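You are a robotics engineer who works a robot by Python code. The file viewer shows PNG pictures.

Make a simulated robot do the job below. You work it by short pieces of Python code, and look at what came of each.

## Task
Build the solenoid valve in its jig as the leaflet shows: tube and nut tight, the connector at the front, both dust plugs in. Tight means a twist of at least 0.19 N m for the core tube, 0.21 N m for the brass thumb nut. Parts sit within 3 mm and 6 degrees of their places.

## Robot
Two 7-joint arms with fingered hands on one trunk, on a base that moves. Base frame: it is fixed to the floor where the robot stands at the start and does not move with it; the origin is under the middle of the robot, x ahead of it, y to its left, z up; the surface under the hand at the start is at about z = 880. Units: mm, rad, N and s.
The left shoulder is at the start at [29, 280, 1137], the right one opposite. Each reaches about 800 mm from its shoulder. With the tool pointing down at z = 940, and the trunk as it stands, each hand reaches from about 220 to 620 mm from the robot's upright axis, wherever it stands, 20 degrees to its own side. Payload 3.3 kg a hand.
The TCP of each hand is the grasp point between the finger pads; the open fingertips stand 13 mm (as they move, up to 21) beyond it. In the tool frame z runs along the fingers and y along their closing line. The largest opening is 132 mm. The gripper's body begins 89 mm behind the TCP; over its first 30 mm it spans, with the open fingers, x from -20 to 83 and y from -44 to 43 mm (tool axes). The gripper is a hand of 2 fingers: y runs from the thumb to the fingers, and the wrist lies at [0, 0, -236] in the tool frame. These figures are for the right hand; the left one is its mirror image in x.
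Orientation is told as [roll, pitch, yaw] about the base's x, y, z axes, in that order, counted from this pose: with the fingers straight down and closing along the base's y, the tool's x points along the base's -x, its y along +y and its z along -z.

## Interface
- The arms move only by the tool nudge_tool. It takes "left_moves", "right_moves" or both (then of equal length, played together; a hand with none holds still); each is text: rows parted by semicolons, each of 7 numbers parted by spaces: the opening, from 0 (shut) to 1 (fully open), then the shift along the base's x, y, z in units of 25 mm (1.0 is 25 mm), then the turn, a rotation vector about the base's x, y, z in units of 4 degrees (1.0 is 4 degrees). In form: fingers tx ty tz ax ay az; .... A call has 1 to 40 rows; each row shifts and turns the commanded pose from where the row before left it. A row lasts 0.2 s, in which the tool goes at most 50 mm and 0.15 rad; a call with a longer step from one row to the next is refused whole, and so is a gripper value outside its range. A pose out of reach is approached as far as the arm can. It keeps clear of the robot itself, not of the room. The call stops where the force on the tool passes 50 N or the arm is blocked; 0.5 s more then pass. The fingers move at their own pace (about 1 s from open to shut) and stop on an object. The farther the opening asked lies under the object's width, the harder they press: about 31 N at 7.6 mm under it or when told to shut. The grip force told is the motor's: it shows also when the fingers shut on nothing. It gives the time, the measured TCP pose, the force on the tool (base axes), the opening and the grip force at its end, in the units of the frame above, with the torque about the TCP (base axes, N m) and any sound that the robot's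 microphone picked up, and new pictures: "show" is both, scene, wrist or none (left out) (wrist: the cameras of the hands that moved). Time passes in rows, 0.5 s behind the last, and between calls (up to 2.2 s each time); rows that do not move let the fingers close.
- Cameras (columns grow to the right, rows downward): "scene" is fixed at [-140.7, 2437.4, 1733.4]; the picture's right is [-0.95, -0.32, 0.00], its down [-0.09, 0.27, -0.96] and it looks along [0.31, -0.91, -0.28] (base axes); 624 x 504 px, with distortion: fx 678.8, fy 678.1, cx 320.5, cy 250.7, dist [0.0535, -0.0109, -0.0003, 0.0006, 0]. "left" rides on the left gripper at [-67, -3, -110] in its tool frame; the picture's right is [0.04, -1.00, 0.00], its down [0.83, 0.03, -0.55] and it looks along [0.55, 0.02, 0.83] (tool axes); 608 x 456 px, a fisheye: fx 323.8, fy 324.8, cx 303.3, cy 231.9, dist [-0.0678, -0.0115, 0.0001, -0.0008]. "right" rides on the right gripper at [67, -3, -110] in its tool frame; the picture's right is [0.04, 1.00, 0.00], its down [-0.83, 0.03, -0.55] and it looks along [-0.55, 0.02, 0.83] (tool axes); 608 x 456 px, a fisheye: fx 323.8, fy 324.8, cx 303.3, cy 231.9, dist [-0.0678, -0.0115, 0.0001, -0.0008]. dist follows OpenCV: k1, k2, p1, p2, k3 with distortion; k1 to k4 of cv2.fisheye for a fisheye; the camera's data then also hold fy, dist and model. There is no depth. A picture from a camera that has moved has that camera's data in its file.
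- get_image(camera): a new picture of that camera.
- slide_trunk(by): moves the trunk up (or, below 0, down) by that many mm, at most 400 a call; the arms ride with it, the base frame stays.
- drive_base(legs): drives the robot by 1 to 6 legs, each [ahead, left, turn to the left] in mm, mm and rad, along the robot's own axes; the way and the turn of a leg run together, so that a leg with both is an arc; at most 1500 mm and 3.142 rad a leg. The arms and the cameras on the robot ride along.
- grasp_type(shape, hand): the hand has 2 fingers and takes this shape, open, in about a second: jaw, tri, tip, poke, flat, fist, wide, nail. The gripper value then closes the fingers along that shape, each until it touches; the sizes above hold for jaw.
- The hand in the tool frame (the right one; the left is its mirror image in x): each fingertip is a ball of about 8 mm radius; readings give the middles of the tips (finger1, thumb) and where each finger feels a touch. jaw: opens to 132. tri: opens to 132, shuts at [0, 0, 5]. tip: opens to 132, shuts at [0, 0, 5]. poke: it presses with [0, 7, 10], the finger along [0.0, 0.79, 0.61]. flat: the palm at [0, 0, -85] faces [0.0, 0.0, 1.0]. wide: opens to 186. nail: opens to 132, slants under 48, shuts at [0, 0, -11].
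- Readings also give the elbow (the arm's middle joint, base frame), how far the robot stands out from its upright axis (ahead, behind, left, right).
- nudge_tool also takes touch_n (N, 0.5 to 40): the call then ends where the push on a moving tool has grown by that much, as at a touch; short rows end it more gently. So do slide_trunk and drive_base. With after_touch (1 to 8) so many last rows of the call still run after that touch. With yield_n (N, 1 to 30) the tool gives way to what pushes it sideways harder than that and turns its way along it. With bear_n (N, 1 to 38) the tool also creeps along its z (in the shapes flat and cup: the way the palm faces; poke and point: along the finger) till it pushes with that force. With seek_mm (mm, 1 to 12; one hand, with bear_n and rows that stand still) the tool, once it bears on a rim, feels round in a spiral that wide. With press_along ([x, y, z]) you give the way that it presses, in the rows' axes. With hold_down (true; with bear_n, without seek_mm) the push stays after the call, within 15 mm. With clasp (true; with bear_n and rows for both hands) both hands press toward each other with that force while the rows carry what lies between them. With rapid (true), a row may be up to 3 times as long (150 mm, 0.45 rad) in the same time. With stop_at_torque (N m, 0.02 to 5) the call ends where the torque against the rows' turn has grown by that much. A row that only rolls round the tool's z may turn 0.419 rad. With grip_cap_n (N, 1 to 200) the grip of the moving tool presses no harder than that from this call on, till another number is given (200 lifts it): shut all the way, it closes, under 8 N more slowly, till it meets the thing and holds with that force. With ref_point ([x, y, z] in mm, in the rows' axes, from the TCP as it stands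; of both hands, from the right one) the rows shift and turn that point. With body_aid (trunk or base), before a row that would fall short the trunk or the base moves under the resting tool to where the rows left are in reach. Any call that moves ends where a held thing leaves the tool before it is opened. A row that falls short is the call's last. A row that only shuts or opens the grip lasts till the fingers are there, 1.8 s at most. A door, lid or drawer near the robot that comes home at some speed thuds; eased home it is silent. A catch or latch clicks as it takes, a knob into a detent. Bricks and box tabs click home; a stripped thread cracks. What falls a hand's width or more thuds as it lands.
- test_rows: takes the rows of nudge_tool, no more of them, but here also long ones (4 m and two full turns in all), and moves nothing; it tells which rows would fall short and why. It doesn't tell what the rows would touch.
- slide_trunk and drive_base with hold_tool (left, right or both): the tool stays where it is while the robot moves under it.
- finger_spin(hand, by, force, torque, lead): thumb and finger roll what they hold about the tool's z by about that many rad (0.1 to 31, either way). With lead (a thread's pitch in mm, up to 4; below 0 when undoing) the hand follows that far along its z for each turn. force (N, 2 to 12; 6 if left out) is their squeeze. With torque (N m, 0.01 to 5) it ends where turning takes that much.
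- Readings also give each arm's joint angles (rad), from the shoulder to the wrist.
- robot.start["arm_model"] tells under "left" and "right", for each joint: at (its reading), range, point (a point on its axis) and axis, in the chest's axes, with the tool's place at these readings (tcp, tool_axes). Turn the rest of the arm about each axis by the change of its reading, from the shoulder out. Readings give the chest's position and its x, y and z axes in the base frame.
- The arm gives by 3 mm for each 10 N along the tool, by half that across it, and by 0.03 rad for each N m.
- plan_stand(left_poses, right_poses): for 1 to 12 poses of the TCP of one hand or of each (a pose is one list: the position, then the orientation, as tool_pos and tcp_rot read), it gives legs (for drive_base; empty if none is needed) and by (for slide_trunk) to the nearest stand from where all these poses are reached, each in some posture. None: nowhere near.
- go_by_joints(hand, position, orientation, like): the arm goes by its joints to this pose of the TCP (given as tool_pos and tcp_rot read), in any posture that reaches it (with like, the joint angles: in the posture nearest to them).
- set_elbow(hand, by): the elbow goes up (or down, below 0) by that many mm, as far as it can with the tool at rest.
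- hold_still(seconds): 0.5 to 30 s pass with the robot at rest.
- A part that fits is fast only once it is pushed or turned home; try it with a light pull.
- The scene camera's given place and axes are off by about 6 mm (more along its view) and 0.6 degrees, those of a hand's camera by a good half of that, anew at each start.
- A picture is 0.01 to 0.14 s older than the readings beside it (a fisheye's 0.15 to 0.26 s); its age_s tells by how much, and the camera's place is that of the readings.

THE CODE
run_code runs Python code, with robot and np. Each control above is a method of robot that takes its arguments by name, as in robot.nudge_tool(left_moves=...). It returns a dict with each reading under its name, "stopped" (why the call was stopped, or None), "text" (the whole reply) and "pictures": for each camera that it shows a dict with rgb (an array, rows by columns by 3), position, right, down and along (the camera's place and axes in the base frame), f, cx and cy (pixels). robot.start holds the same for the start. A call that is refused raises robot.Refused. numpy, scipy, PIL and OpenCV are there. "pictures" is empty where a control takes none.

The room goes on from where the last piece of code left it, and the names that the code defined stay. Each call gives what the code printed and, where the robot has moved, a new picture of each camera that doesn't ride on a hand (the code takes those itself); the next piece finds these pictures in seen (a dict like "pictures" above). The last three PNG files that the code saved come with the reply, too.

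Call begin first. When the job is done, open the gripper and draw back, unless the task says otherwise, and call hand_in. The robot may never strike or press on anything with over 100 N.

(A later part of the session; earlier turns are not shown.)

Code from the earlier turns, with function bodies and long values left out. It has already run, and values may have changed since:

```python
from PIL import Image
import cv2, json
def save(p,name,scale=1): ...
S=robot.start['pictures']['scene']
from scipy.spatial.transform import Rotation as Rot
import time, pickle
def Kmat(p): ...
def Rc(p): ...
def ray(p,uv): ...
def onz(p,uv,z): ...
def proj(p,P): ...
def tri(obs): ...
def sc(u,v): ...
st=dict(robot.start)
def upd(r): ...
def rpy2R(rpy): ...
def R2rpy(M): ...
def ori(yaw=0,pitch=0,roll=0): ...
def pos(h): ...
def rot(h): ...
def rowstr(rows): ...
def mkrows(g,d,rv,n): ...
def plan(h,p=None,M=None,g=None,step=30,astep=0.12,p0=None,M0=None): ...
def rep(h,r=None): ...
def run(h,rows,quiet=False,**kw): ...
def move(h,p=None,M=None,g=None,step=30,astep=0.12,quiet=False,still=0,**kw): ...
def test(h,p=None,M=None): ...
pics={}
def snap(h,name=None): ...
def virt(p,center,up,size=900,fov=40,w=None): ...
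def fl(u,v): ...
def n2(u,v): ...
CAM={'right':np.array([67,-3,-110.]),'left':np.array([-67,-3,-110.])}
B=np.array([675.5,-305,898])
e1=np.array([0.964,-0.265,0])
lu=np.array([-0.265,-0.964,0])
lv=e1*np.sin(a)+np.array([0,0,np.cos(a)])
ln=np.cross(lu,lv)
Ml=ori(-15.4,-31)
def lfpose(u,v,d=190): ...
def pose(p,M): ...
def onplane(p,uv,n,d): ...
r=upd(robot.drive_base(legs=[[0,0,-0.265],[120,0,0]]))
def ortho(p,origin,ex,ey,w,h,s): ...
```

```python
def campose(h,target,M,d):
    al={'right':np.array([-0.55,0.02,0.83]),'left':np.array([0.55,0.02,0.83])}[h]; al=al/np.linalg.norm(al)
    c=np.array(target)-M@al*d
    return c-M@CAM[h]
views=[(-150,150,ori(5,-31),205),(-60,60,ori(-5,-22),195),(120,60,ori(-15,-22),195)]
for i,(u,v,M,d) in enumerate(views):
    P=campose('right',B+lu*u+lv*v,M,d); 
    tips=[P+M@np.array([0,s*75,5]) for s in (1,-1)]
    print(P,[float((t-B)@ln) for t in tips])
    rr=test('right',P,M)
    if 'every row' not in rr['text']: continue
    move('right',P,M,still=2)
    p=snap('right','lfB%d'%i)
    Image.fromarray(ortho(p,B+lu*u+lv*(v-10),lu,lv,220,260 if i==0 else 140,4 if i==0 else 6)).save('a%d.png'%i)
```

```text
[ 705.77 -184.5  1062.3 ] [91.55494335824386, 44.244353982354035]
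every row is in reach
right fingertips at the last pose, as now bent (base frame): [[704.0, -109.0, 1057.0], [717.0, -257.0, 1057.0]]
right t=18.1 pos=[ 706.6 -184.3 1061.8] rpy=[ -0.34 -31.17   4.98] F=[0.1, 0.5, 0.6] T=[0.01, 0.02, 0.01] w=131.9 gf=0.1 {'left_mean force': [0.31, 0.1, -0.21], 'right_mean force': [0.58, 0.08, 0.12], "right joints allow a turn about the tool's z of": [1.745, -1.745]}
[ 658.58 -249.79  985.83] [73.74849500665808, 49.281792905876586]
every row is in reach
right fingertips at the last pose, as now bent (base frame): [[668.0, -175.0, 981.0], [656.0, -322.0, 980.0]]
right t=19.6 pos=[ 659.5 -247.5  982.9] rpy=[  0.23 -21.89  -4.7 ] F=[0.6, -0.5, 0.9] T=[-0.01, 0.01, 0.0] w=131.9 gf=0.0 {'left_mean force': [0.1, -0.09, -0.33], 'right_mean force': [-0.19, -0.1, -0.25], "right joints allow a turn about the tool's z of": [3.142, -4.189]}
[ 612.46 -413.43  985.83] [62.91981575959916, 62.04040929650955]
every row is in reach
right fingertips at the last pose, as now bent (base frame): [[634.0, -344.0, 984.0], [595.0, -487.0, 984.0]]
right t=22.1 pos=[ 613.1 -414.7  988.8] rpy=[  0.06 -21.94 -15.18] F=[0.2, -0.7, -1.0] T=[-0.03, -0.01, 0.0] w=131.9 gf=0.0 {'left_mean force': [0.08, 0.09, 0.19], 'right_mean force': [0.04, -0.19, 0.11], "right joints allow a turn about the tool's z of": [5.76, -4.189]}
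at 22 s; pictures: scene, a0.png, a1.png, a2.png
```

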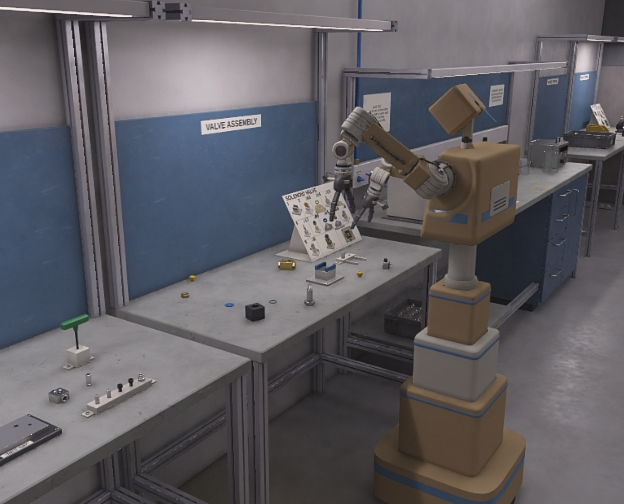

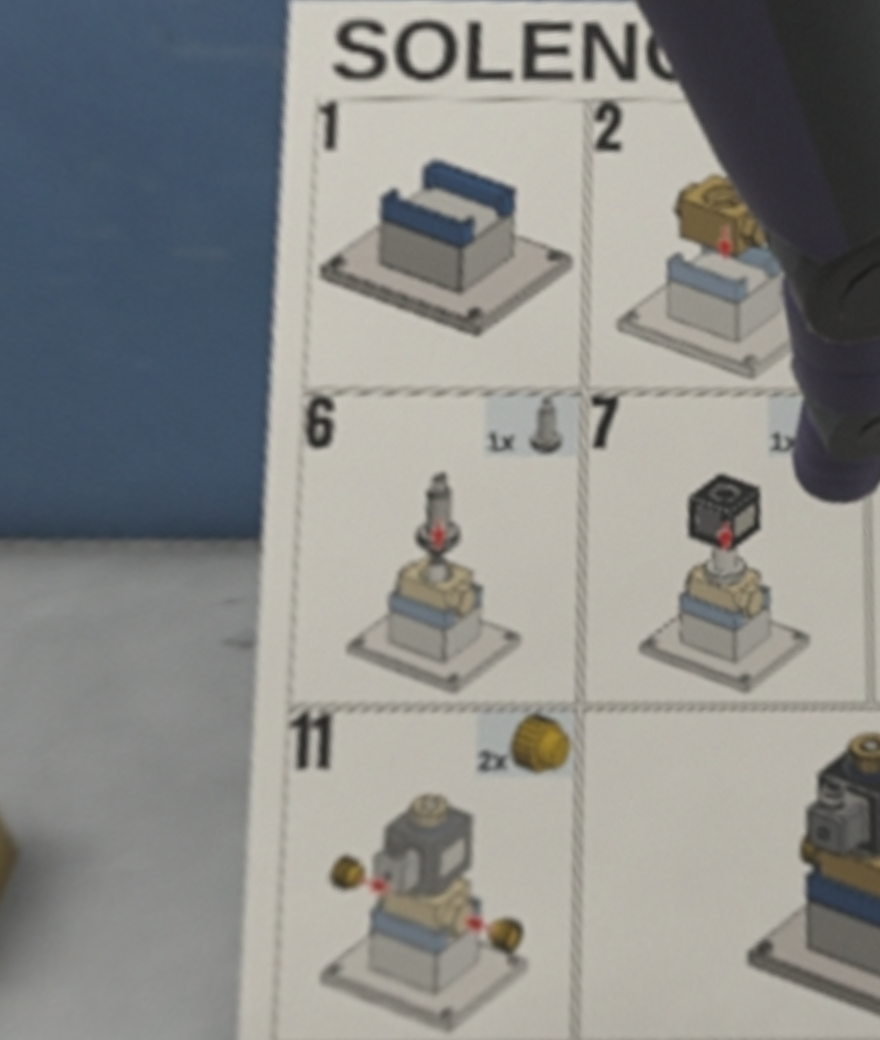

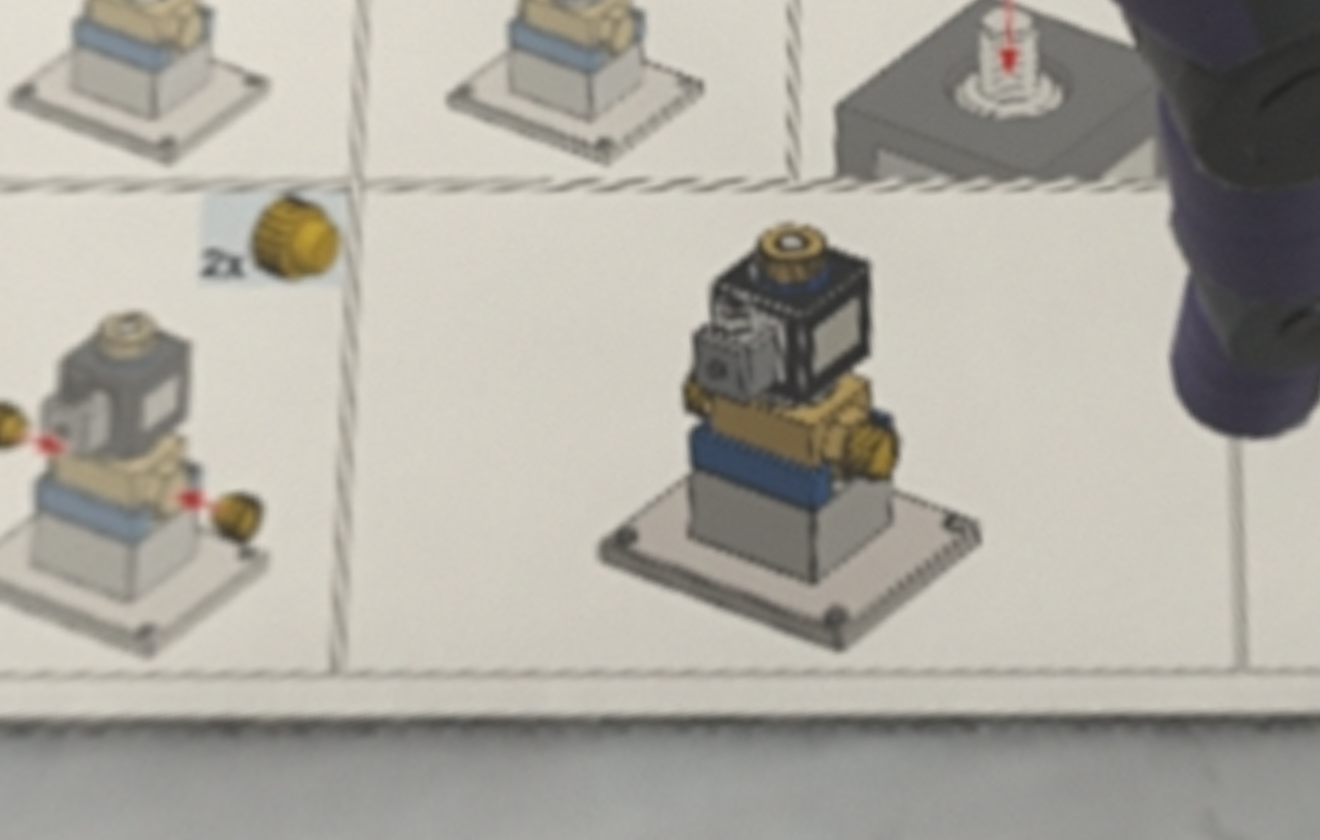

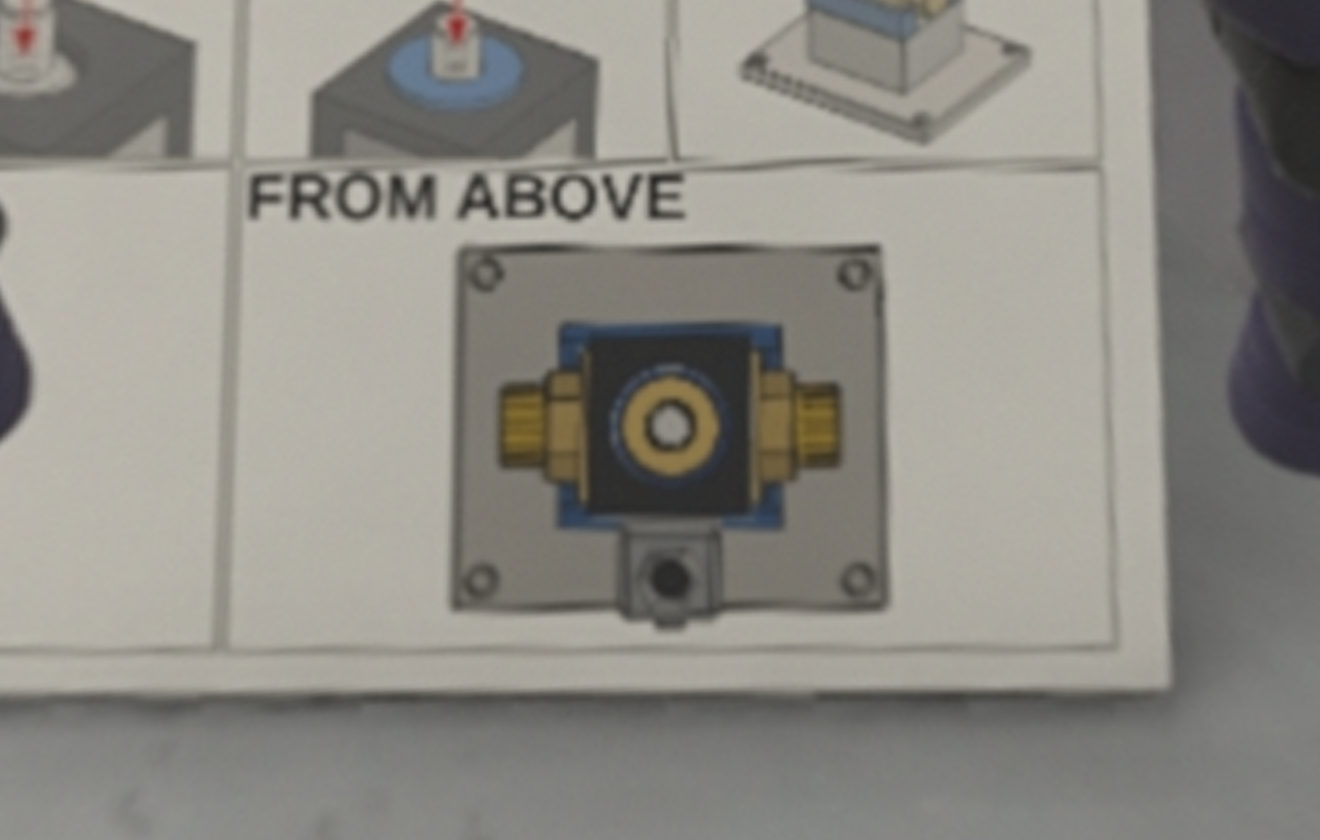

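```python
def still(s=0.5,h=None):
    r=upd(robot.hold_still(seconds=s))
    if h: rep(h,r)
    return r
def rep(h,r=None):
    mf=r.get(h+'_mean force') if r is not None else None
    s='%s t=%.1f pos=%s rpy=%s F=%s%s T=%s w=%.1f gf=%.1f'%(h[0],st['time'],pos(h),np.degrees(st[h+'_tcp_rot']),st[h+'_ft_force'],' mF=%s'%mf if mf else '',st[h+'_wrist_torque'],st[h+'_gripper_width'],st[h+'_gripper_force'])
    if r is not None:
        if r.get('stopped'): s+=' STOP: '+str(r['stopped'])
        known=set(robot.start.keys())
        ex={k:v for k,v in r.items() if k not in known and 'mean force' not in k and 'joints allow' not in k}
        if ex: s+=' '+str(ex)
    print(s)
still(0.5,'right')
tgt=np.array([520,-330,1060.])
move('right',tgt,ori(-15,0))
still(0.5,'right');still(0.5,'right')
tgt=np.array([570,-190,1010.])
move('right',tgt,ori(-15,0))
still(0.5,'right');still(0.5,'right')
p=snap('right','h0')
Image.fromarray(p['rgb'][::-1,::-1]).resize((1216,912),Image.LANCZOS).save('a.png')
```

```text
r t=22.6 pos=[ 613.3 -415.1  989.2] rpy=[  0.17 -21.89 -15.24] F=[0.5, -0.1, -0.1] mF=[0.39, -0.4, -0.12] T=[-0.01, 0.01, 0.01] w=131.9 gf=0.1
r t=24.4 pos=[ 519.8 -330.2 1059.4] rpy=[ -0.17  -0.4  -15.41] F=[0.4, 0.9, -0.3] T=[0.02, 0.0, 0.0] w=131.9 gf=0.1
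r t=24.9 pos=[ 519.5 -329.8 1059.2] rpy=[ -0.23  -0.29 -15.3 ] F=[-0.6, -0.1, -0.1] mF=[-0.2, 0.01, 0.31] T=[0.02, -0.01, 0.01] w=131.9 gf=0.1
r t=25.4 pos=[ 519.5 -329.8 1059.1] rpy=[ -0.23  -0.29 -15.3 ] F=[0.2, 0.6, 0.5] mF=[-0.18, 0.1, -0.02] T=[-0.01, 0.01, 0.03] w=131.9 gf=0.1
r t=27.7 pos=[ 560.8 -211.3 1017.4] rpy=[  0.23  -0.06 -14.84] F=[0.2, -0.3, 0.2] T=[-0.01, -0.04, -0.04] w=131.9 gf=0.0 {'right hand out of reach, approached as far as the arm can': "row 6 (row 6: the arm would meet the robot's body; short by 24.0 mm and 0.0 rad)"}
r t=28.2 pos=[ 560.8 -211.6 1017.6] rpy=[  0.23  -0.06 -14.84] F=[0.2, 0.5, -0.5] mF=[0.04, 0.11, 0.26] T=[0.03, -0.02, -0.03] w=131.9 gf=0.1
r t=28.8 pos=[ 560.8 -211.5 1017.5] rpy=[  0.23  -0.06 -14.84] F=[-0.6, -0.3, 0.4] mF=[0.03, -0.18, 0.4] T=[0.01, -0.01, 0.0] w=131.9 gf=0.1
at 29 s; pictures: scene, a.png
```

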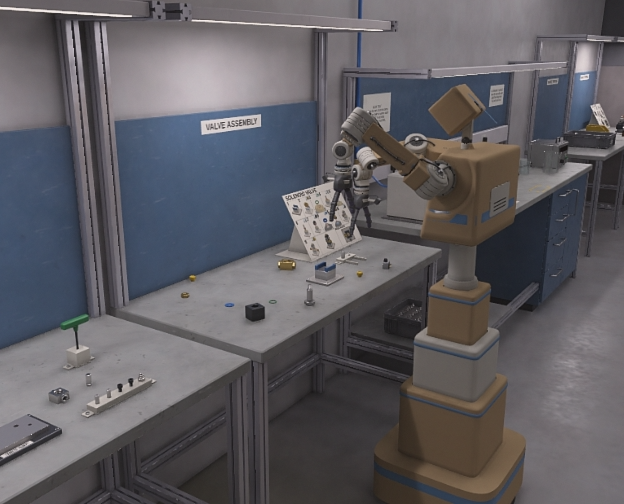

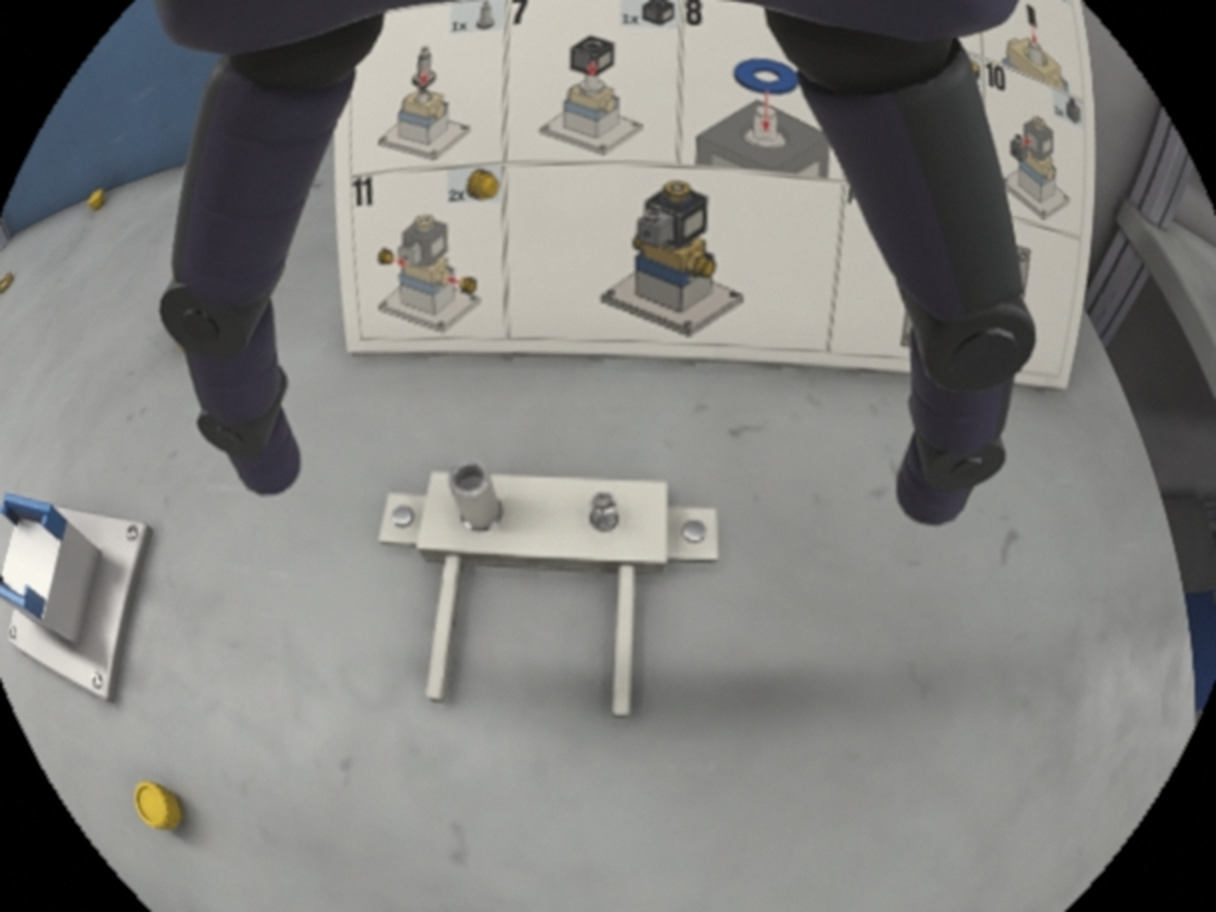

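```python
def goto(h,p=None,M=None,g=None,tol=0.6,atol=0.004,n=2,quiet=False,**kw):
    r=move(h,p,M,g,quiet=True,still=2,**kw)
    bad=[k for k in r if 'out of reach' in k]
    if bad or r.get('stopped'):
        rep(h,r); return r
    for i in range(n):
        e=0 if p is None else np.linalg.norm(pos(h)-np.array(p))
        ea=0 if M is None else np.linalg.norm(Rot.from_matrix(M@rot(h).T).as_rotvec())
        if e<tol and ea<atol: break
        r=move(h,p,M,g,quiet=True,still=2)
    if not quiet: rep(h,r)
    return r
def ok(h,p,M):
    rows=plan(h,p,M)
    if len(rows)>40: rows=plan(h,p,M,step=60,astep=0.25)
    t=robot.test_rows(**{h+'_moves':rowstr(rows)})['text']
    if 'every row' in t: return True
    print(t.split('\n')[0]); return False
cal={'right':[],'left':[]}
cal['right']+= [pics[k] for k in ['lfA0','lfA1','lfB0','lfB1','lfB2','h0']]
for i,(P,M) in enumerate([([540,-290,1030],ori(30)),([540,-290,1030],ori(75)),([530,-290,1030],ori(-15,-15,20)),([540,-290,1030],ori(-60)),([530,-290,1030],ori(-110)),([520,-290,1030],ori(-170)),([520,-290,1030],ori(-90)),([500,-280,1030],ori(-15,10,-15))]):
    if not ok('right',P,M): continue
    goto('right',P,M,n=0); still(0.5)
    p=snap('right','c%d'%i); cal['right'].append(p)
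ims=[cv2.resize(p['rgb'],(456,342)) for p in cal['right'][6:]]
while len(ims)%3: ims.append(ims[0]*0)
Image.fromarray(np.vstack([np.hstack(ims[i:i+3]) for i in range(0,len(ims),3)])).save('a.png')
```

```text
r t=31.2 pos=[ 540.2 -289.9 1029.2] rpy=[-0.11  0.11 30.31] F=[-1.3, 0.1, 0.6] mF=[-0.03, -0.14, 0.09] T=[0.01, 0.0, 0.0] w=131.9 gf=0.1
r t=33.6 pos=[ 540.  -290.6 1030.7] rpy=[-0.06  0.06 74.89] F=[1.1, -0.2, 0.2] mF=[-0.07, 0.2, 0.22] T=[0.0, 0.02, 0.02] w=131.9 gf=0.0
r t=38.3 pos=[ 529.6 -288.4 1029.5] rpy=[ 19.88 -15.01 -14.9 ] F=[0.1, 0.9, -0.5] mF=[-0.08, -0.13, 0.11] T=[-0.04, 0.03, 0.0] w=131.9 gf=0.0
r t=41.5 pos=[ 539.8 -290.2 1030.9] rpy=[  0.11   0.11 -59.87] F=[-0.9, -0.1, -0.2] mF=[0.01, -0.03, 0.01] T=[0.01, -0.01, -0.01] w=131.9 gf=0.1
r t=44.1 pos=[ 530.4 -289.8 1029.4] rpy=[  -0.23   -0.23 -110.12] F=[-0.3, 0.9, 0.0] mF=[-0.07, -0.32, 0.09] T=[-0.02, 0.0, 0.01] w=131.9 gf=0.1
right hand would fall short: row 4, 5, 6, 7, 8, 9 (row 4: joint 5, 7 at its end (1 is at the shoulder); short by 2.0 mm and 0.105 rad; another posture of the arm reaches the last pose; with body_aid the robot looks for a place from which the rows are in reach)
r t=45.7 pos=[ 519.5 -288.9 1030.6] rpy=[  0.11  -0.11 -90.18] F=[-0.1, -1.0, -0.4] mF=[-0.23, -0.1, -0.13] T=[0.02, 0.03, -0.01] w=131.9 gf=0.1
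right hand would fall short: row 11, 12 (row 11: the arm would meet the robot's body; short by 1.0 mm and 0.087 rad; the last pose is in reach with the trunk moved by 50.0 mm; with body_aid the robot looks for a place from which the rows are in reach)
at 46 s; pictures: scene, a.png
```

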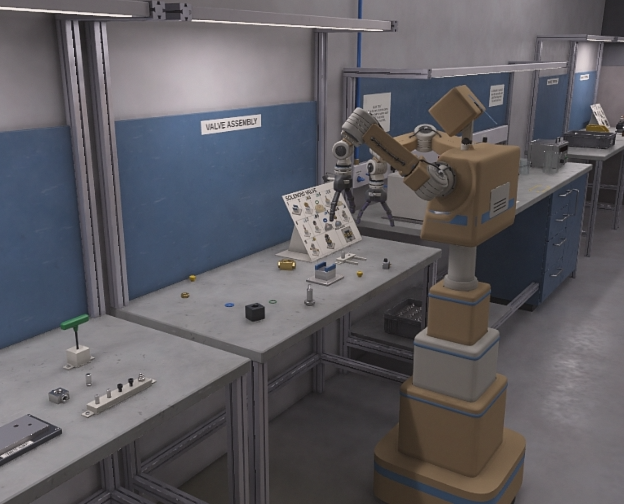

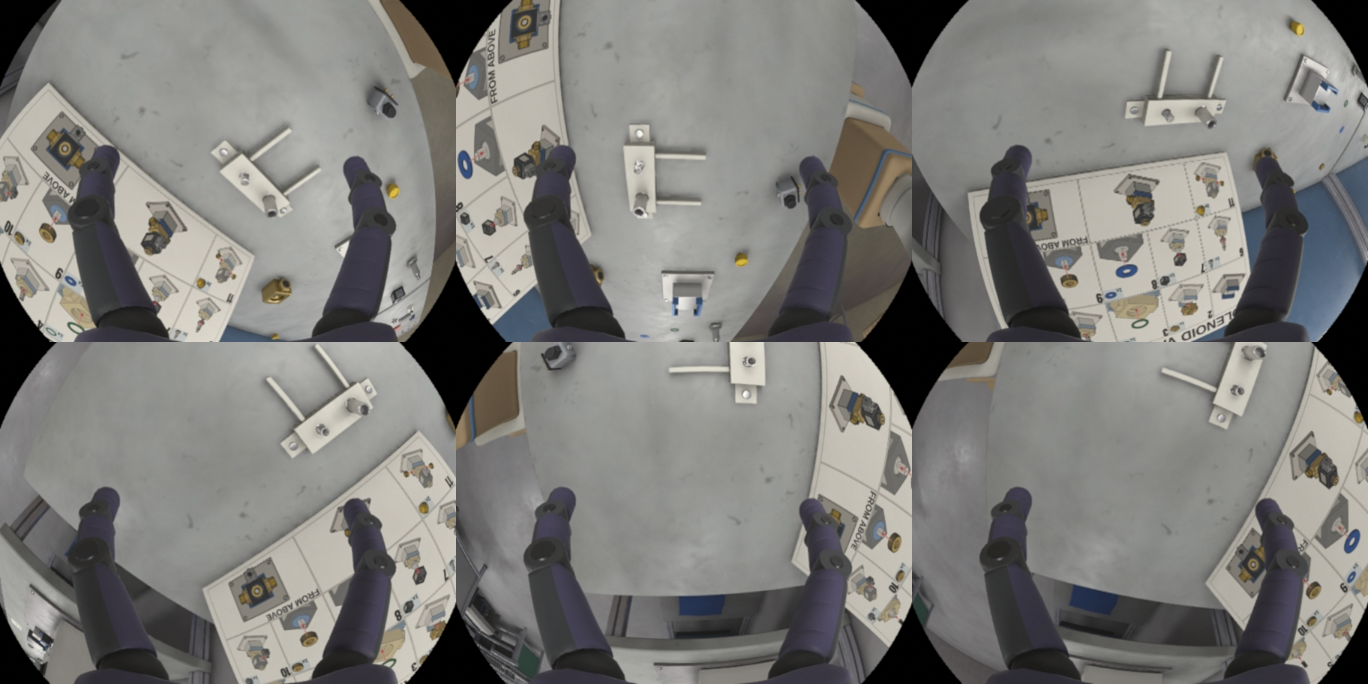

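```python
from scipy.optimize import least_squares
from scipy.sparse import lil_matrix
HE={'right':np.zeros(6),'left':np.zeros(6)}   # correction in camera frame: rotvec, translation
def fixp(p,he):
    q=dict(p); 
    if 'raw' not in p: q['raw']=(np.array(p['position'],float),Rc(p))
    c,M=q['raw']; M2=M@Rot.from_rotvec(he[:3]).as_matrix()
    q['position']=c+M@he[3:]; q['right'],q['down'],q['along']=M2.T
    return q
def fingermask(h):
    m=np.full((456,608),255,np.uint8)
    if h=='right':
        for poly in ([(118,185),(168,185),(168,290),(235,440),(235,456),(80,456),(80,270)],[(452,200),(500,200),(535,300),(535,456),(400,456),(400,440),(452,300)]):
            cv2.fillPoly(m,[np.array(poly)],0)
    else:
        for poly in ([(110,197),(155,197),(145,300),(200,440),(200,456),(65,456),(65,280)],[(450,183),(500,183),(540,280),(530,456),(385,456),(385,440),(455,300)]):
            cv2.fillPoly(m,[np.array(poly)],0)
    m[425:]=0
    yy,xx=np.mgrid[:456,:608]; m[np.hypot(xx-303,yy-232)>300]=0
    m[:3]=0
    return m
def match_plane(views,h,o,ex,ey,w,hh,s=2,half=24,srch=20,q=0.02,thr=0.85,maxn=150):
    fm=fingermask(h); ims=[];ms=[];res=[]
    n=np.cross(ex,ey)
    for p in views:
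        g=cv2.cvtColor(ortho(p,o,ex,ey,w,hh,s),cv2.COLOR_RGB2GRAY).astype(np.float32)
        ims.append(cv2.GaussianBlur(g,(0,0),1.5)-cv2.GaussianBlur(g,(0,0),12))
        pm=dict(p); pm['rgb']=fm; ms.append(ortho(pm,o,ex,ey,w,hh,s)>200)
    def P3(u,v): return np.array(o)+(u-w*s/2)/s*np.array(ex)-(v-hh*s/2)/s*np.array(ey)
    tracks=[];used=[]
    for i,g in enumerate(ims):
        m=cv2.erode(ms[i].astype(np.uint8),np.ones((2*half+3,2*half+3),np.uint8)); b=half+srch+1
        m[:b]=0;m[-b:]=0;m[:,:b]=0;m[:,-b:]=0
        cs=cv2.goodFeaturesToTrack(g,maxn,q,20,mask=m,blockSize=11)
        if cs is None: continue
        for u,v in cs.reshape(-1,2).astype(int):
            X=P3(u,v)
            def qual(p): d=np.array(p['position'])-X; return (d@n)/np.linalg.norm(d)**2
            if any(np.linalg.norm(X-Y)<12 for Y in used): continue
            T=g[v-half:v+half+1,u-half:u+half+1]; tr=[(i,proj(views[i],X))]
            for j,g2 in enumerate(ims):
                if j==i or not ms[j][v-half:v+half+1,u-half:u+half+1].all() or qual(views[j])<1/600: continue
                c=cv2.matchTemplate(g2[v-half-srch:v+half+srch+1,u-half-srch:u+half+srch+1],T,cv2.TM_CCOEFF_NORMED)
                _,mx,_,(a,b_)=cv2.minMaxLoc(c)
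                if mx<thr or a in(0,2*srch) or b_ in(0,2*srch): continue
                dx=0.5*(c[b_,a-1]-c[b_,a+1])/(c[b_,a-1]-2*mx+c[b_,a+1]); dy=0.5*(c[b_-1,a]-c[b_+1,a])/(c[b_-1,a]-2*mx+c[b_+1,a])
                tr.append((j,proj(views[j],P3(u+a-srch+dx,v+b_-srch+dy))))
            if len(tr)>=3: tracks.append((X,tr)); used.append(X)
    return tracks
def ba(views,tracks,he0,sp=0.3,sr=0.0008):
    nv=len(views); npnt=len(tracks)
    ob=[(k,i,uv) for k,(X,tr) in enumerate(tracks) for i,uv in tr]
    K=np.array([o[0] for o in ob]); I=np.array([o[1] for o in ob]); UV=np.array([o[2] for o in ob])
    def f(x,raw=False):
        X=x[6+6*nv:].reshape(-1,3); D=x[6:6+6*nv].reshape(-1,6); r=np.zeros((len(ob),2))
        for i in range(nv):
            m=I==i
            if m.any(): r[m]=proj(fixp(views[i],x[:6]+D[i]),X[K[m]]).reshape(-1,2)-UV[m]
        if raw: return r
        nr=np.linalg.norm(r,axis=1,keepdims=True); w=np.sqrt(np.log1p((nr/0.4)**2+1e-12))*0.4/(nr+4e-7)
        return np.r_[(r*w).ravel()/0.25,(D/np.array([sr]*3+[sp]*3)).ravel(),x[:6]/np.array([.006]*3+[4]*3)]
    x0=np.r_[he0,np.zeros(6*nv),np.array([t[0] for t in tracks]).ravel()]
    Sp=lil_matrix((2*len(ob)+6*nv+6,len(x0)))
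    for n,(k,i,uv) in enumerate(ob):
        Sp[2*n:2*n+2,:6]=1;Sp[2*n:2*n+2,6+6*i:12+6*i]=1;Sp[2*n:2*n+2,6+6*nv+3*k:9+6*nv+3*k]=1
    for j in range(6*nv): Sp[2*len(ob)+j,6+j]=1
    for j in range(6): Sp[2*len(ob)+6*nv+j,j]=1
    from scipy.optimize._numdiff import approx_derivative,group_columns
    import scipy.sparse.linalg as spl, scipy.sparse as sps
    Sp=Sp.tocsr(); gr=group_columns(Sp); x=x0.copy()
    for it in range(25):
        J=approx_derivative(f,x,sparsity=(Sp,gr),abs_step=1e-5,method='2-point'); r=f(x); H=(J.T@J).tocsc()
        dx=spl.spsolve(H+sps.eye(len(x))*1e-4,-J.T@r); a=1
        while a>0.01 and (f(x+a*dx)**2).sum()>(r**2).sum(): a/=2
        x=x+a*dx
        if np.abs(dx[:6]*[300,300,300,1,1,1]).max()<0.003: break
    cov=np.linalg.inv(H.toarray()+np.eye(len(x))*1e-4)[:6,:6]
    r=f(x,True); print('n',len(ob),'median px',np.median(np.linalg.norm(r,axis=1)),'he',np.degrees(x[:3]),x[3:6],'sd',np.degrees(np.sqrt(np.diag(cov))[:3]),np.sqrt(np.diag(cov))[3:])
    print('per view',np.bincount(I,minlength=nv)); D=x[6:6+6*nv].reshape(-1,6); print('D rms',np.degrees(D[:,:3]).std(0),D[:,3:].std(0))
    return x[:6],x[6+6*nv:].reshape(-1,3)
def fitplane(X):
    m=np.ones(len(X),bool)
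    for i in range(5):
        c=X[m].mean(0); n=np.linalg.svd(X[m]-c)[2][2]; d=(X-c)@n; m=np.abs(d)<max(0.5,2.5*np.median(np.abs(d))*1.5)
    return c,n*np.sign(n[2]),d[m].std()
t0=time.time()
V=[fixp(p,HE['right']) for p in cal['right']]
t1=match_plane(V,'right',B+lv*140,lu,lv,420,300,srch=24,thr=0.8)
t2=match_plane(V,'right',[520,-330,892],lu,e1,400,320,srch=24,q=0.001,thr=0.8)
print(len(t1),len(t2))
he,X=ba(V,t1+t2,HE['right']); HE['right']=he
print(fitplane(X[:len(t1)]),np.sort(X[len(t1):,2]),time.time()-t0)
```

```text
140 86
n 1166 median px 0.11367462933474379 he [ 0.07  0.17 -0.34] [-3.44 -0.97  3.94] sd [0.03 0.04 0.04] [0.15 0.35 0.36]
per view [ 68 102  54  83 106  83 135  90 142 125  76 102]
D rms [0.04 0.05 0.05] [0.74 0.57 0.53]
(array([ 733.88, -303.97,  960.25]), array([-0.84,  0.22,  0.5 ]), np.float64(0.23952725719588944)) [874.52 878.62 879.62 879.85 879.94 879.95 880.15 880.3  880.32 880.45 880.48 880.53 880.57 880.62 880.66 880.68 880.7  880.71 880.72 880.73 880.73 880.73
 880.74 880.76 880.78 880.78 880.78 880.81 880.83 880.89 880.94 881.1  881.12 881.16 881.18 881.27 881.28 881.29 881.29 881.34 881.41 881.42 881.62 881.67
 881.77 882.35 882.4  884.29 884.51 884.56 884.99 885.28 885.49 885.92 885.99 886.02 886.24 886.51 886.55 886.69 887.05 887.56 889.48 889.75 889.82 890.02
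 890.05 890.62 890.97 891.53 891.54 891.63 891.92 892.09 892.24 893.13 893.59 894.04 895.58 896.6  902.85 903.83 905.37 906.17 908.25 908.76] 17.707340717315674
at 46 s; pictures: none, as the robot has not moved
```

```python
import inspect
def ba(views,tracks,he0,sp=0.6,sr=0.001,verbose=True):
    nv=len(views)
    ob=[(k,i,uv) for k,(X,tr) in enumerate(tracks) for i,uv in tr]
    K=np.array([o[0] for o in ob]); I=np.array([o[1] for o in ob]); UV=np.array([o[2] for o in ob])
    def f(x,raw=False):
        X=x[6+6*nv:].reshape(-1,3); D=x[6:6+6*nv].reshape(-1,6); r=np.zeros((len(ob),2))
        for i in range(nv):
            m=I==i
            if m.any(): r[m]=proj(fixp(views[i],x[:6]+D[i]),X[K[m]]).reshape(-1,2)-UV[m]
        if raw: return r
        nr=np.linalg.norm(r,axis=1,keepdims=True); w=np.sqrt(np.log1p((nr/0.3)**2+1e-12))*0.3/(nr+3e-7)
        return np.r_[(r*w).ravel()/0.2,(D/np.array([sr]*3+[sp]*3)).ravel(),x[:6]/np.array([.006]*3+[4]*3)]
    x0=np.r_[he0,np.zeros(6*nv),np.array([t[0] for t in tracks]).ravel()]
    Sp=lil_matrix((2*len(ob)+6*nv+6,len(x0)))
    for n,(k,i,uv) in enumerate(ob):
        Sp[2*n:2*n+2,:6]=1;Sp[2*n:2*n+2,6+6*i:12+6*i]=1;Sp[2*n:2*n+2,6+6*nv+3*k:9+6*nv+3*k]=1
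    for j in range(6*nv): Sp[2*len(ob)+j,6+j]=1
    for j in range(6): Sp[2*len(ob)+6*nv+j,j]=1
    from scipy.optimize._numdiff import approx_derivative,group_columns
    import scipy.sparse.linalg as spl, scipy.sparse as sps
    Sp=Sp.tocsr(); gr=group_columns(Sp); x=x0.copy()
    for it in range(30):
        J=approx_derivative(f,x,sparsity=(Sp,gr),abs_step=1e-5,method='2-point'); r=f(x); H=(J.T@J).tocsc()
        dx=spl.spsolve(H+sps.eye(len(x))*1e-4,-J.T@r); a=1
        while a>0.01 and (f(x+a*dx)**2).sum()>(r**2).sum(): a/=2
        x=x+a*dx
        if np.abs(dx[:6]*[300,300,300,1,1,1]).max()<0.003: break
    cov=np.linalg.inv(H.toarray()+np.eye(len(x))*1e-4)[:6,:6]
    r=f(x,True); print('n',len(ob),'median px',np.median(np.linalg.norm(r,axis=1)),'he',np.degrees(x[:3]),x[3:6],'sd',np.degrees(np.sqrt(np.diag(cov))[:3]),np.sqrt(np.diag(cov))[3:])
    D=x[6:6+6*nv].reshape(-1,6)
    if verbose:
        for i in range(nv): print(i,(I==i).sum(),np.degrees(Rc(views[i])@D[i,:3]),Rc(views[i])@D[i,3:],views[i]['R'].T@(views[i]['raw'][0]-views[i]['tcp']))
    return x[:6],x[6+6*nv:].reshape(-1,3),D
B=np.array([733.88,-303.97,960.25]); c,n,_=fitplane(X[:len(t1)]); ln=n; lu=np.cross([0,0,1],n); lu/=np.linalg.norm(lu); lv=np.cross(ln,lu); print(lu,lv,np.degrees(np.arctan2(-lu[0],-lu[1])))
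LB=c-lu*((c-np.array([675.5,-305,898]))@lu)+lv*40
V=[fixp(p,HE['right']) for p in cal['right']]
t1=match_plane(V,'right',LB,lu,lv,420,300,srch=10,thr=0.88)
e1=np.array([-lu[1],lu[0],0])
t2=match_plane(V,'right',[520,-330,880.7],lu,e1,400,320,srch=10,q=0.001,thr=0.85)
print(len(t1),len(t2))
he,X,D=ba(V,t1+t2,HE['right']); HE['right']=he
print(fitplane(X[:len(t1)]),fitplane(X[len(t1):]))
```

```text
[-0.25 -0.97  0.  ] [ 0.48 -0.13  0.87] 14.569664324942474
167 79
n 1393 median px 0.07711269330179751 he [ 0.06  0.23 -0.34] [-3.65 -0.99  3.95] sd [0.03 0.05 0.05] [0.26 0.62 0.64]
0 131 [ 0.02  0.02 -0.  ] [-1.08  0.96 -0.67] [  65.53   -1.89 -109.44]
1 138 [ 0.1  -0.02 -0.01] [1.   1.87 0.95] [  67.04   -3.32 -108.34]
2 107 [-0.04 -0.   -0.02] [0.18 0.02 1.52] [  67.35   -2.09 -108.05]
3 137 [-0.01 -0.04  0.02] [ 0.34 -1.09  0.51] [  67.31   -2.95 -110.03]
4 102 [-0.08  0.03 -0.01] [ 0.36 -0.8  -1.37] [  66.07   -2.38 -110.93]
5 105 [-0.06  0.05  0.03] [-0.44 -0.91  0.38] [  64.64   -1.92 -109.97]
6 124 [ 0.04  0.   -0.04] [-1.22  0.25  0.26] [  64.86   -4.59 -109.46]
7 92 [ 0.02  0.02 -0.05] [ 0.77 -0.09  0.12] [  66.72   -3.87 -109.43]
8 149 [ 0.03 -0.01  0.05] [-0.16 -0.26  0.06] [  65.13   -1.93 -109.66]
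9 132 [ 0.01 -0.04  0.05] [ 0.36 -0.14 -0.76] [  66.31   -1.95 -110.6 ]
10 83 [-0.02  0.06 -0.03] [-0.18  0.08  0.09] [  67.75   -2.03 -109.66]
11 93 [ 0.03 -0.    0.03] [ 0.08  0.13 -1.07] [  66.67   -2.03 -111.14]
(array([ 744.37, -309.46,  980.36]), array([-0.84,  0.22,  0.5 ]), np.float64(0.10508371982126365)) (array([ 576.84, -274.26,  884.56]), array([-0.01, -0.03,  1.  ]), np.float64(4.276901329536201))
at 46 s; pictures: none, as the robot has not moved
```

```python
A=[]
for i,p in enumerate(V):
    c,M=p['raw']; ctrue=fixp(p,he+D[i])['position']
    a=p['R'].T@(c-p['tcp']); b=p['R'].T@(ctrue-p['tcp'])
    A.append(np.r_[a,b]); print(i,a,b,np.degrees(Rot.from_matrix(p['R'].T@M@(V[0]['R'].T@V[0]['raw'][1]).T).as_rotvec()))
A=np.array(A); print(A.mean(0),A.std(0))
for i in range(4):
    r=still(0.5); p=snap('right'); print(pos('right'),st['right_tcp_rot'],p['position'],p['along'])
```

```text
0 [  65.53   -1.89 -109.44] [  65.47   -4.84 -105.71] [0. 0. 0.]
1 [  67.04   -3.32 -108.34] [  64.63   -4.85 -105.09] [-0.08 -0.01 -0.1 ]
2 [  67.35   -2.09 -108.05] [  64.9    -5.68 -105.41] [-0.37  0.09 -0.14]
3 [  67.31   -2.95 -110.03] [  65.22   -7.59 -106.5 ] [-0.36  0.04  0.06]
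4 [  66.07   -2.38 -110.93] [  64.57   -6.64 -105.6 ] [-0.39  0.16  0.09]
5 [  64.64   -1.92 -109.97] [  63.34   -6.5  -106.51] [-0.3   0.12 -0.13]
6 [  64.86   -4.59 -109.46] [  64.28   -7.35 -105.89] [-0.2   0.02 -0.  ]
7 [  66.72   -3.87 -109.43] [  65.1    -8.23 -105.72] [-0.21  0.1  -0.06]
8 [  65.13   -1.93 -109.66] [  63.71   -5.78 -106.  ] [-0.13  0.11 -0.02]
9 [  66.31   -1.95 -110.6 ] [  64.51   -5.3  -106.01] [-0.18  0.2  -0.02]
10 [  67.75   -2.03 -109.66] [  66.25   -5.81 -105.91] [-0.27  0.1  -0.2 ]
11 [  66.67   -2.03 -111.14] [  65.29   -5.53 -106.23] [-0.21  0.01 -0.1 ]
[  66.28   -2.58 -109.73   64.77   -6.17 -105.88] [1.   0.87 0.88 0.76 1.05 0.4 ]
[ 519.5 -288.7 1030.5] [0.002, -0.002, -1.576] [ 517.6 -221.8 1141.5] [ 0.02 -0.55 -0.83]
[ 519.5 -288.7 1030.5] [0.002, -0.002, -1.576] [ 517.6 -221.8 1141.5] [ 0.02 -0.55 -0.83]
[ 519.5 -288.7 1030.5] [0.002, -0.002, -1.576] [ 517.6 -221.8 1141.5] [ 0.02 -0.55 -0.83]
[ 519.5 -288.7 1030.5] [0.002, -0.002, -1.576] [ 517.6 -221.8 1141.5] [ 0.02 -0.55 -0.83]
at 48 s; pictures: scene
```

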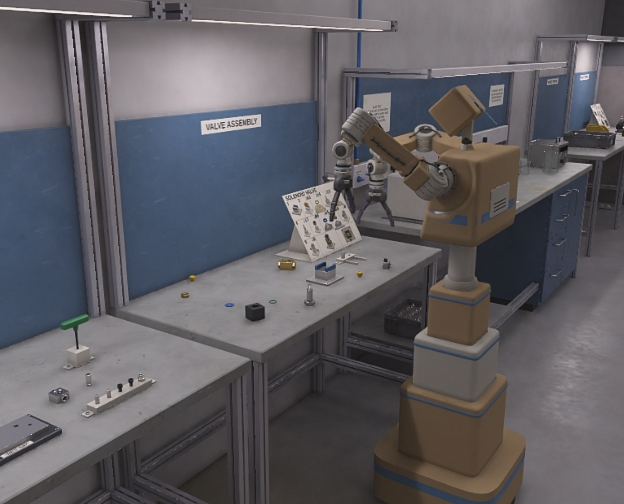

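```python
goto('right',[450,-380,1080],ori(-15),n=0)
for i,(P,M) in enumerate([([640,100,1040],ori(-15)),([660,100,1040],ori(-15,-25)),([640,100,1040],ori(-75)),([640,100,1040],ori(45)),([640,100,1040],ori(105)),([640,100,1040],ori(165)),([700,80,1040],ori(165,20)),([660,140,1040],ori(135,-10,15))]):
    if not ok('left',P,M): continue
    goto('left',P,M,n=0); still(0.5)
    p=snap('left','d%d'%i); cal['left'].append(p); print(st['left_joint angles'])
def sheet(ps,name,n=3,size=(456,342)):
    ims=[cv2.resize(p['rgb'],size,interpolation=cv2.INTER_AREA) for p in ps]
    while len(ims)%n: ims.append(ims[0]*0)
    Image.fromarray(np.vstack([np.hstack(ims[i:i+n]) for i in range(0,len(ims),n)])).save(name)
sheet(cal['left'],'a.png')
```

```text
r t=51.6 pos=[ 450.6 -381.2 1080.8] rpy=[  0.29   0.4  -14.78] F=[-1.1, -0.6, 0.5] mF=[0.01, 0.09, 0.17] T=[-0.04, 0.02, 0.03] w=131.9 gf=0.0
l t=53.9 pos=[ 639.9  100.4 1039.5] rpy=[ -0.11  -0.06 -14.9 ] F=[-0.1, -0.1, 0.2] mF=[0.31, -0.09, -0.12] T=[0.02, 0.03, 0.01] w=132.2 gf=0.1
[1.962, 0.36, -2.218, 1.354, -1.145, 0.454, -2.164]
l t=55.6 pos=[ 661.6  100.4 1040. ] rpy=[  0.11 -25.27 -14.9 ] F=[-0.3, 0.4, -0.3] mF=[0.11, 0.2, 0.47] T=[0.02, 0.01, -0.02] w=132.2 gf=0.1
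[1.988, 0.593, -2.169, 1.859, -0.983, -0.19, -1.923]
l t=58.7 pos=[ 638.8   98.7 1040.1] rpy=[ -0.23   0.   -74.89] F=[0.4, -0.7, 0.4] mF=[-0.45, -0.45, -0.22] T=[0.04, 0.01, -0.02] w=132.2 gf=0.0
[2.091, 0.262, -2.52, 1.438, -0.822, 0.586, -3.023]
l t=63.3 pos=[ 641.7   99.9 1040.8] rpy=[ 0.11  0.06 44.92] F=[-0.4, -0.1, -0.9] mF=[-0.01, -0.24, 0.25] T=[-0.02, 0.02, 0.03] w=132.2 gf=0.0
[1.881, 0.386, -2.047, 1.288, -1.3, 0.368, -1.211]
l t=66.1 pos=[ 640.2  100.2 1039.9] rpy=[ -0.23  -0.23 105.14] F=[-1.3, 0.1, -0.8] mF=[-0.2, 0.01, -0.26] T=[-0.01, -0.03, -0.02] w=132.2 gf=0.1
[1.901, 0.382, -2.077, 1.318, -1.276, 0.377, -0.131]
l t=68.9 pos=[ 640.   100.7 1039.7] rpy=[  0.23   0.23 164.95] F=[0.1, 0.7, 0.0] mF=[0.06, -0.23, -0.24] T=[0.03, -0.01, -0.03] w=132.2 gf=0.0
[1.887, 0.398, -2.051, 1.318, -1.288, 0.361, 0.904]
l t=70.6 pos=[ 698.1   78.7 1038.9] rpy=[ -0.17  19.65 164.95] F=[-0.2, 0.8, -0.3] mF=[0.28, -0.26, 0.17] T=[-0.02, -0.02, -0.03] w=132.2 gf=0.1
[1.862, 0.48, -2.011, 1.482, -1.103, -0.016, 1.011]
left hand would fall short: row 7 (row 7: joint 3 at its end (1 is at the shoulder); short by 10.0 mm and 0.105 rad; another posture of the arm reaches the last pose; with body_aid the robot looks for a place from which the rows are in reach)
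at 71 s; pictures: scene, a.png
```

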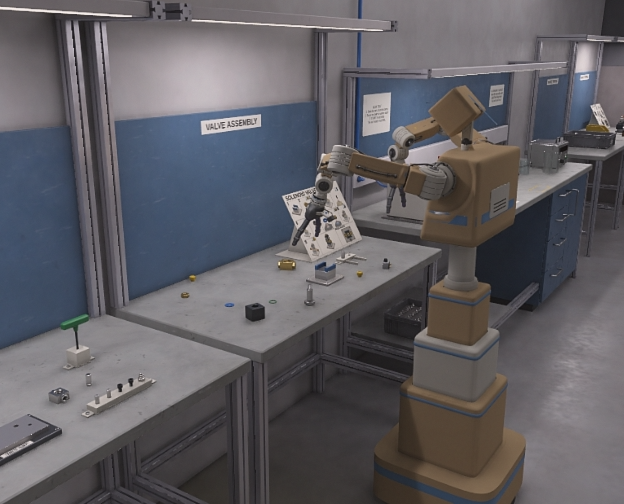

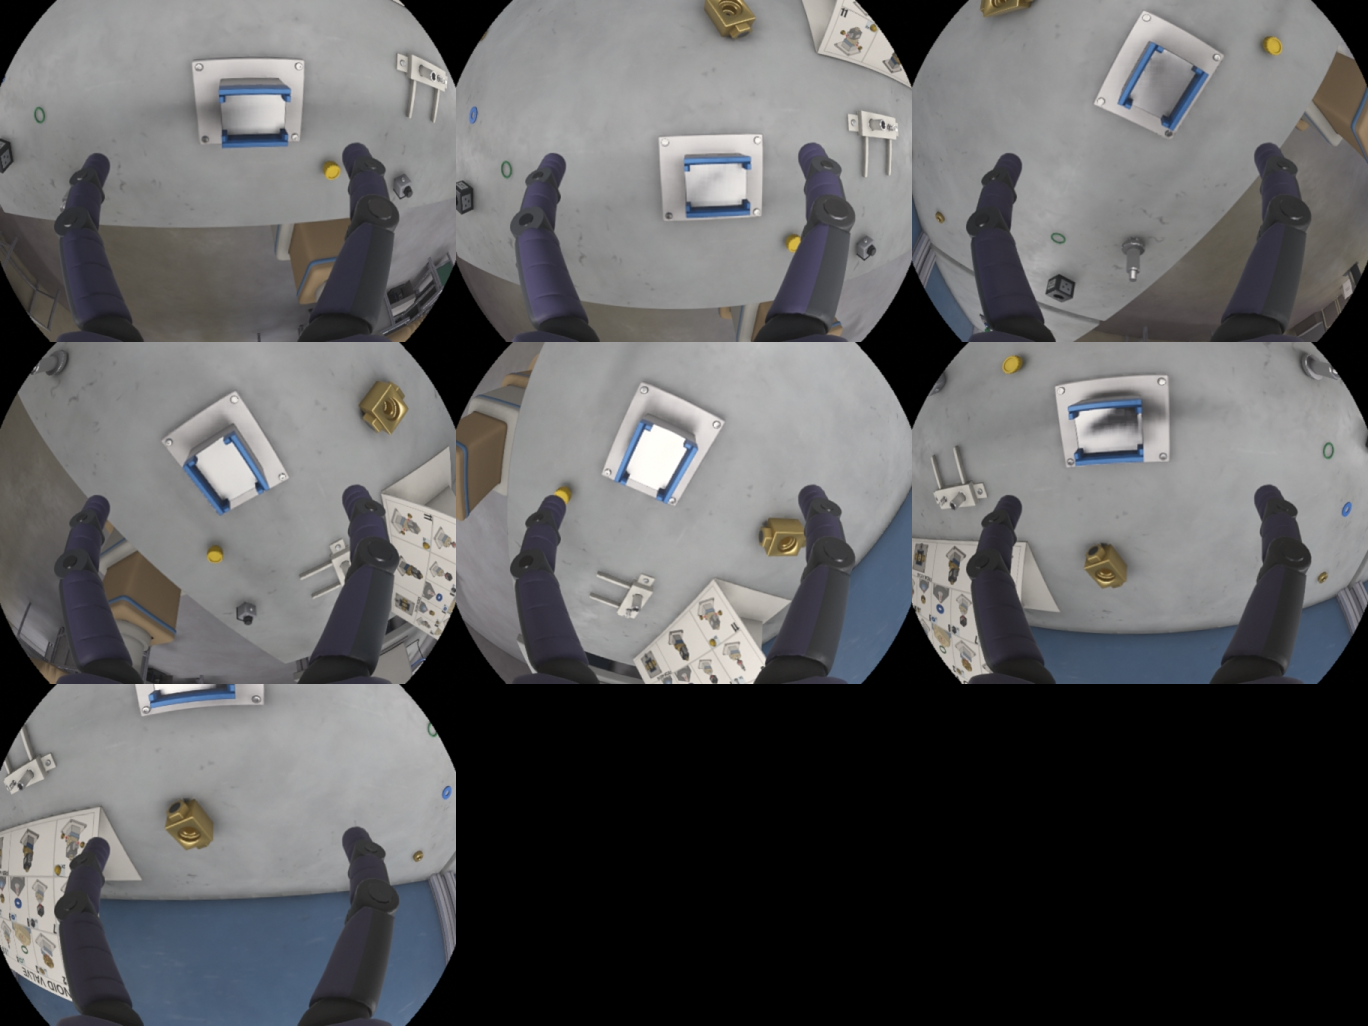

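```python
def avgp(p,h):
    q=dict(p); c=np.array(p['raw'][0] if 'raw' in p else p['position'],float); M=p['raw'][1] if 'raw' in p else Rc(p)
    q['raw']=(0.5*(c+p['tcp']+p['R']@CAM[h]),M); q['hand']=h
    return fixp(q,HE[h])
for i,(P,M) in enumerate([([740,30,1010],ori(150,5)),([745,60,1010],ori(90,10)),([745,60,1010],ori(30,0)),([740,50,1010],ori(-20,-25))]):
    if not ok('left',P,M): continue
    goto('left',P,M,n=0); still(0.5)
    p=snap('left','e%d'%i); cal['left'].append(p); print(st['left_joint angles'])
sheet(cal['left'][7:],'a.png',2,(608,456))
for it,(sr_,th) in enumerate([(24,0.75),(8,0.85)]):
    VL=[avgp(p,'left') for p in cal['left']]
    t1=match_plane(VL,'left',LB,lu,lv,420,300,srch=sr_,thr=th)
    t2=match_plane(VL,'left',[680,100,880.7],lu,e1,600,500,srch=sr_,q=0.0003,thr=th,maxn=400)
    print(len(t1),len(t2))
    he,X,D=ba(VL,t1+t2,HE['left'],sp=0.5,verbose=it); HE['left']=he
    print(np.sort(X[len(t1):,2]))
```

```text
left hand would fall short: row 4 (row 4: joint 3 at its end (1 is at the shoulder); short by 10.0 mm and 0.052 rad; another posture of the arm reaches the last pose; with body_aid the robot looks for a place from which the rows are in reach)
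left hand would fall short: row 11 (row 11: joint 3 at its end (1 is at the shoulder); short by 5.0 mm and 0.105 rad; another posture of the arm reaches the last pose; with body_aid the robot looks for a place from which the rows are in reach)
left hand would fall short: row 16, 17, 18, 19, 20 (row 16: joint 3 at its end (1 is at the shoulder); short by 3.0 mm and 0.105 rad; the last pose is in reach with the trunk moved by -50.0 mm; with body_aid the robot looks for a place from which the rows are in reach)
left hand would fall short: row 23, 24, 25 (row 23: joint 5, 7 at its end (1 is at the shoulder); short by 1.0 mm and 0.052 rad; another posture of the arm reaches the last pose; with body_aid the robot looks for a place from which the rows are in reach)
Traceback (most recent call last):
  File "code17", line 10, in <module>
    sheet(cal['left'][7:],'a.png',2,(608,456))
    ~~~~~^^^^^^^^^^^^^^^^^^^^^^^^^^^^^^^^^^^^^
  File "code16", line 10, in sheet
    Image.fromarray(np.vstack([np.hstack(ims[i:i+n]) for i in range(0,len(ims),n)])).save(name)
                    ~~~~~~~~~^^^^^^^^^^^^^^^^^^^^^^^^^^^^^^^^^^^^^^^^^^^^^^^^^^^^^^
ValueError: need at least one array to concatenate
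at 71 s; pictures: scene
```

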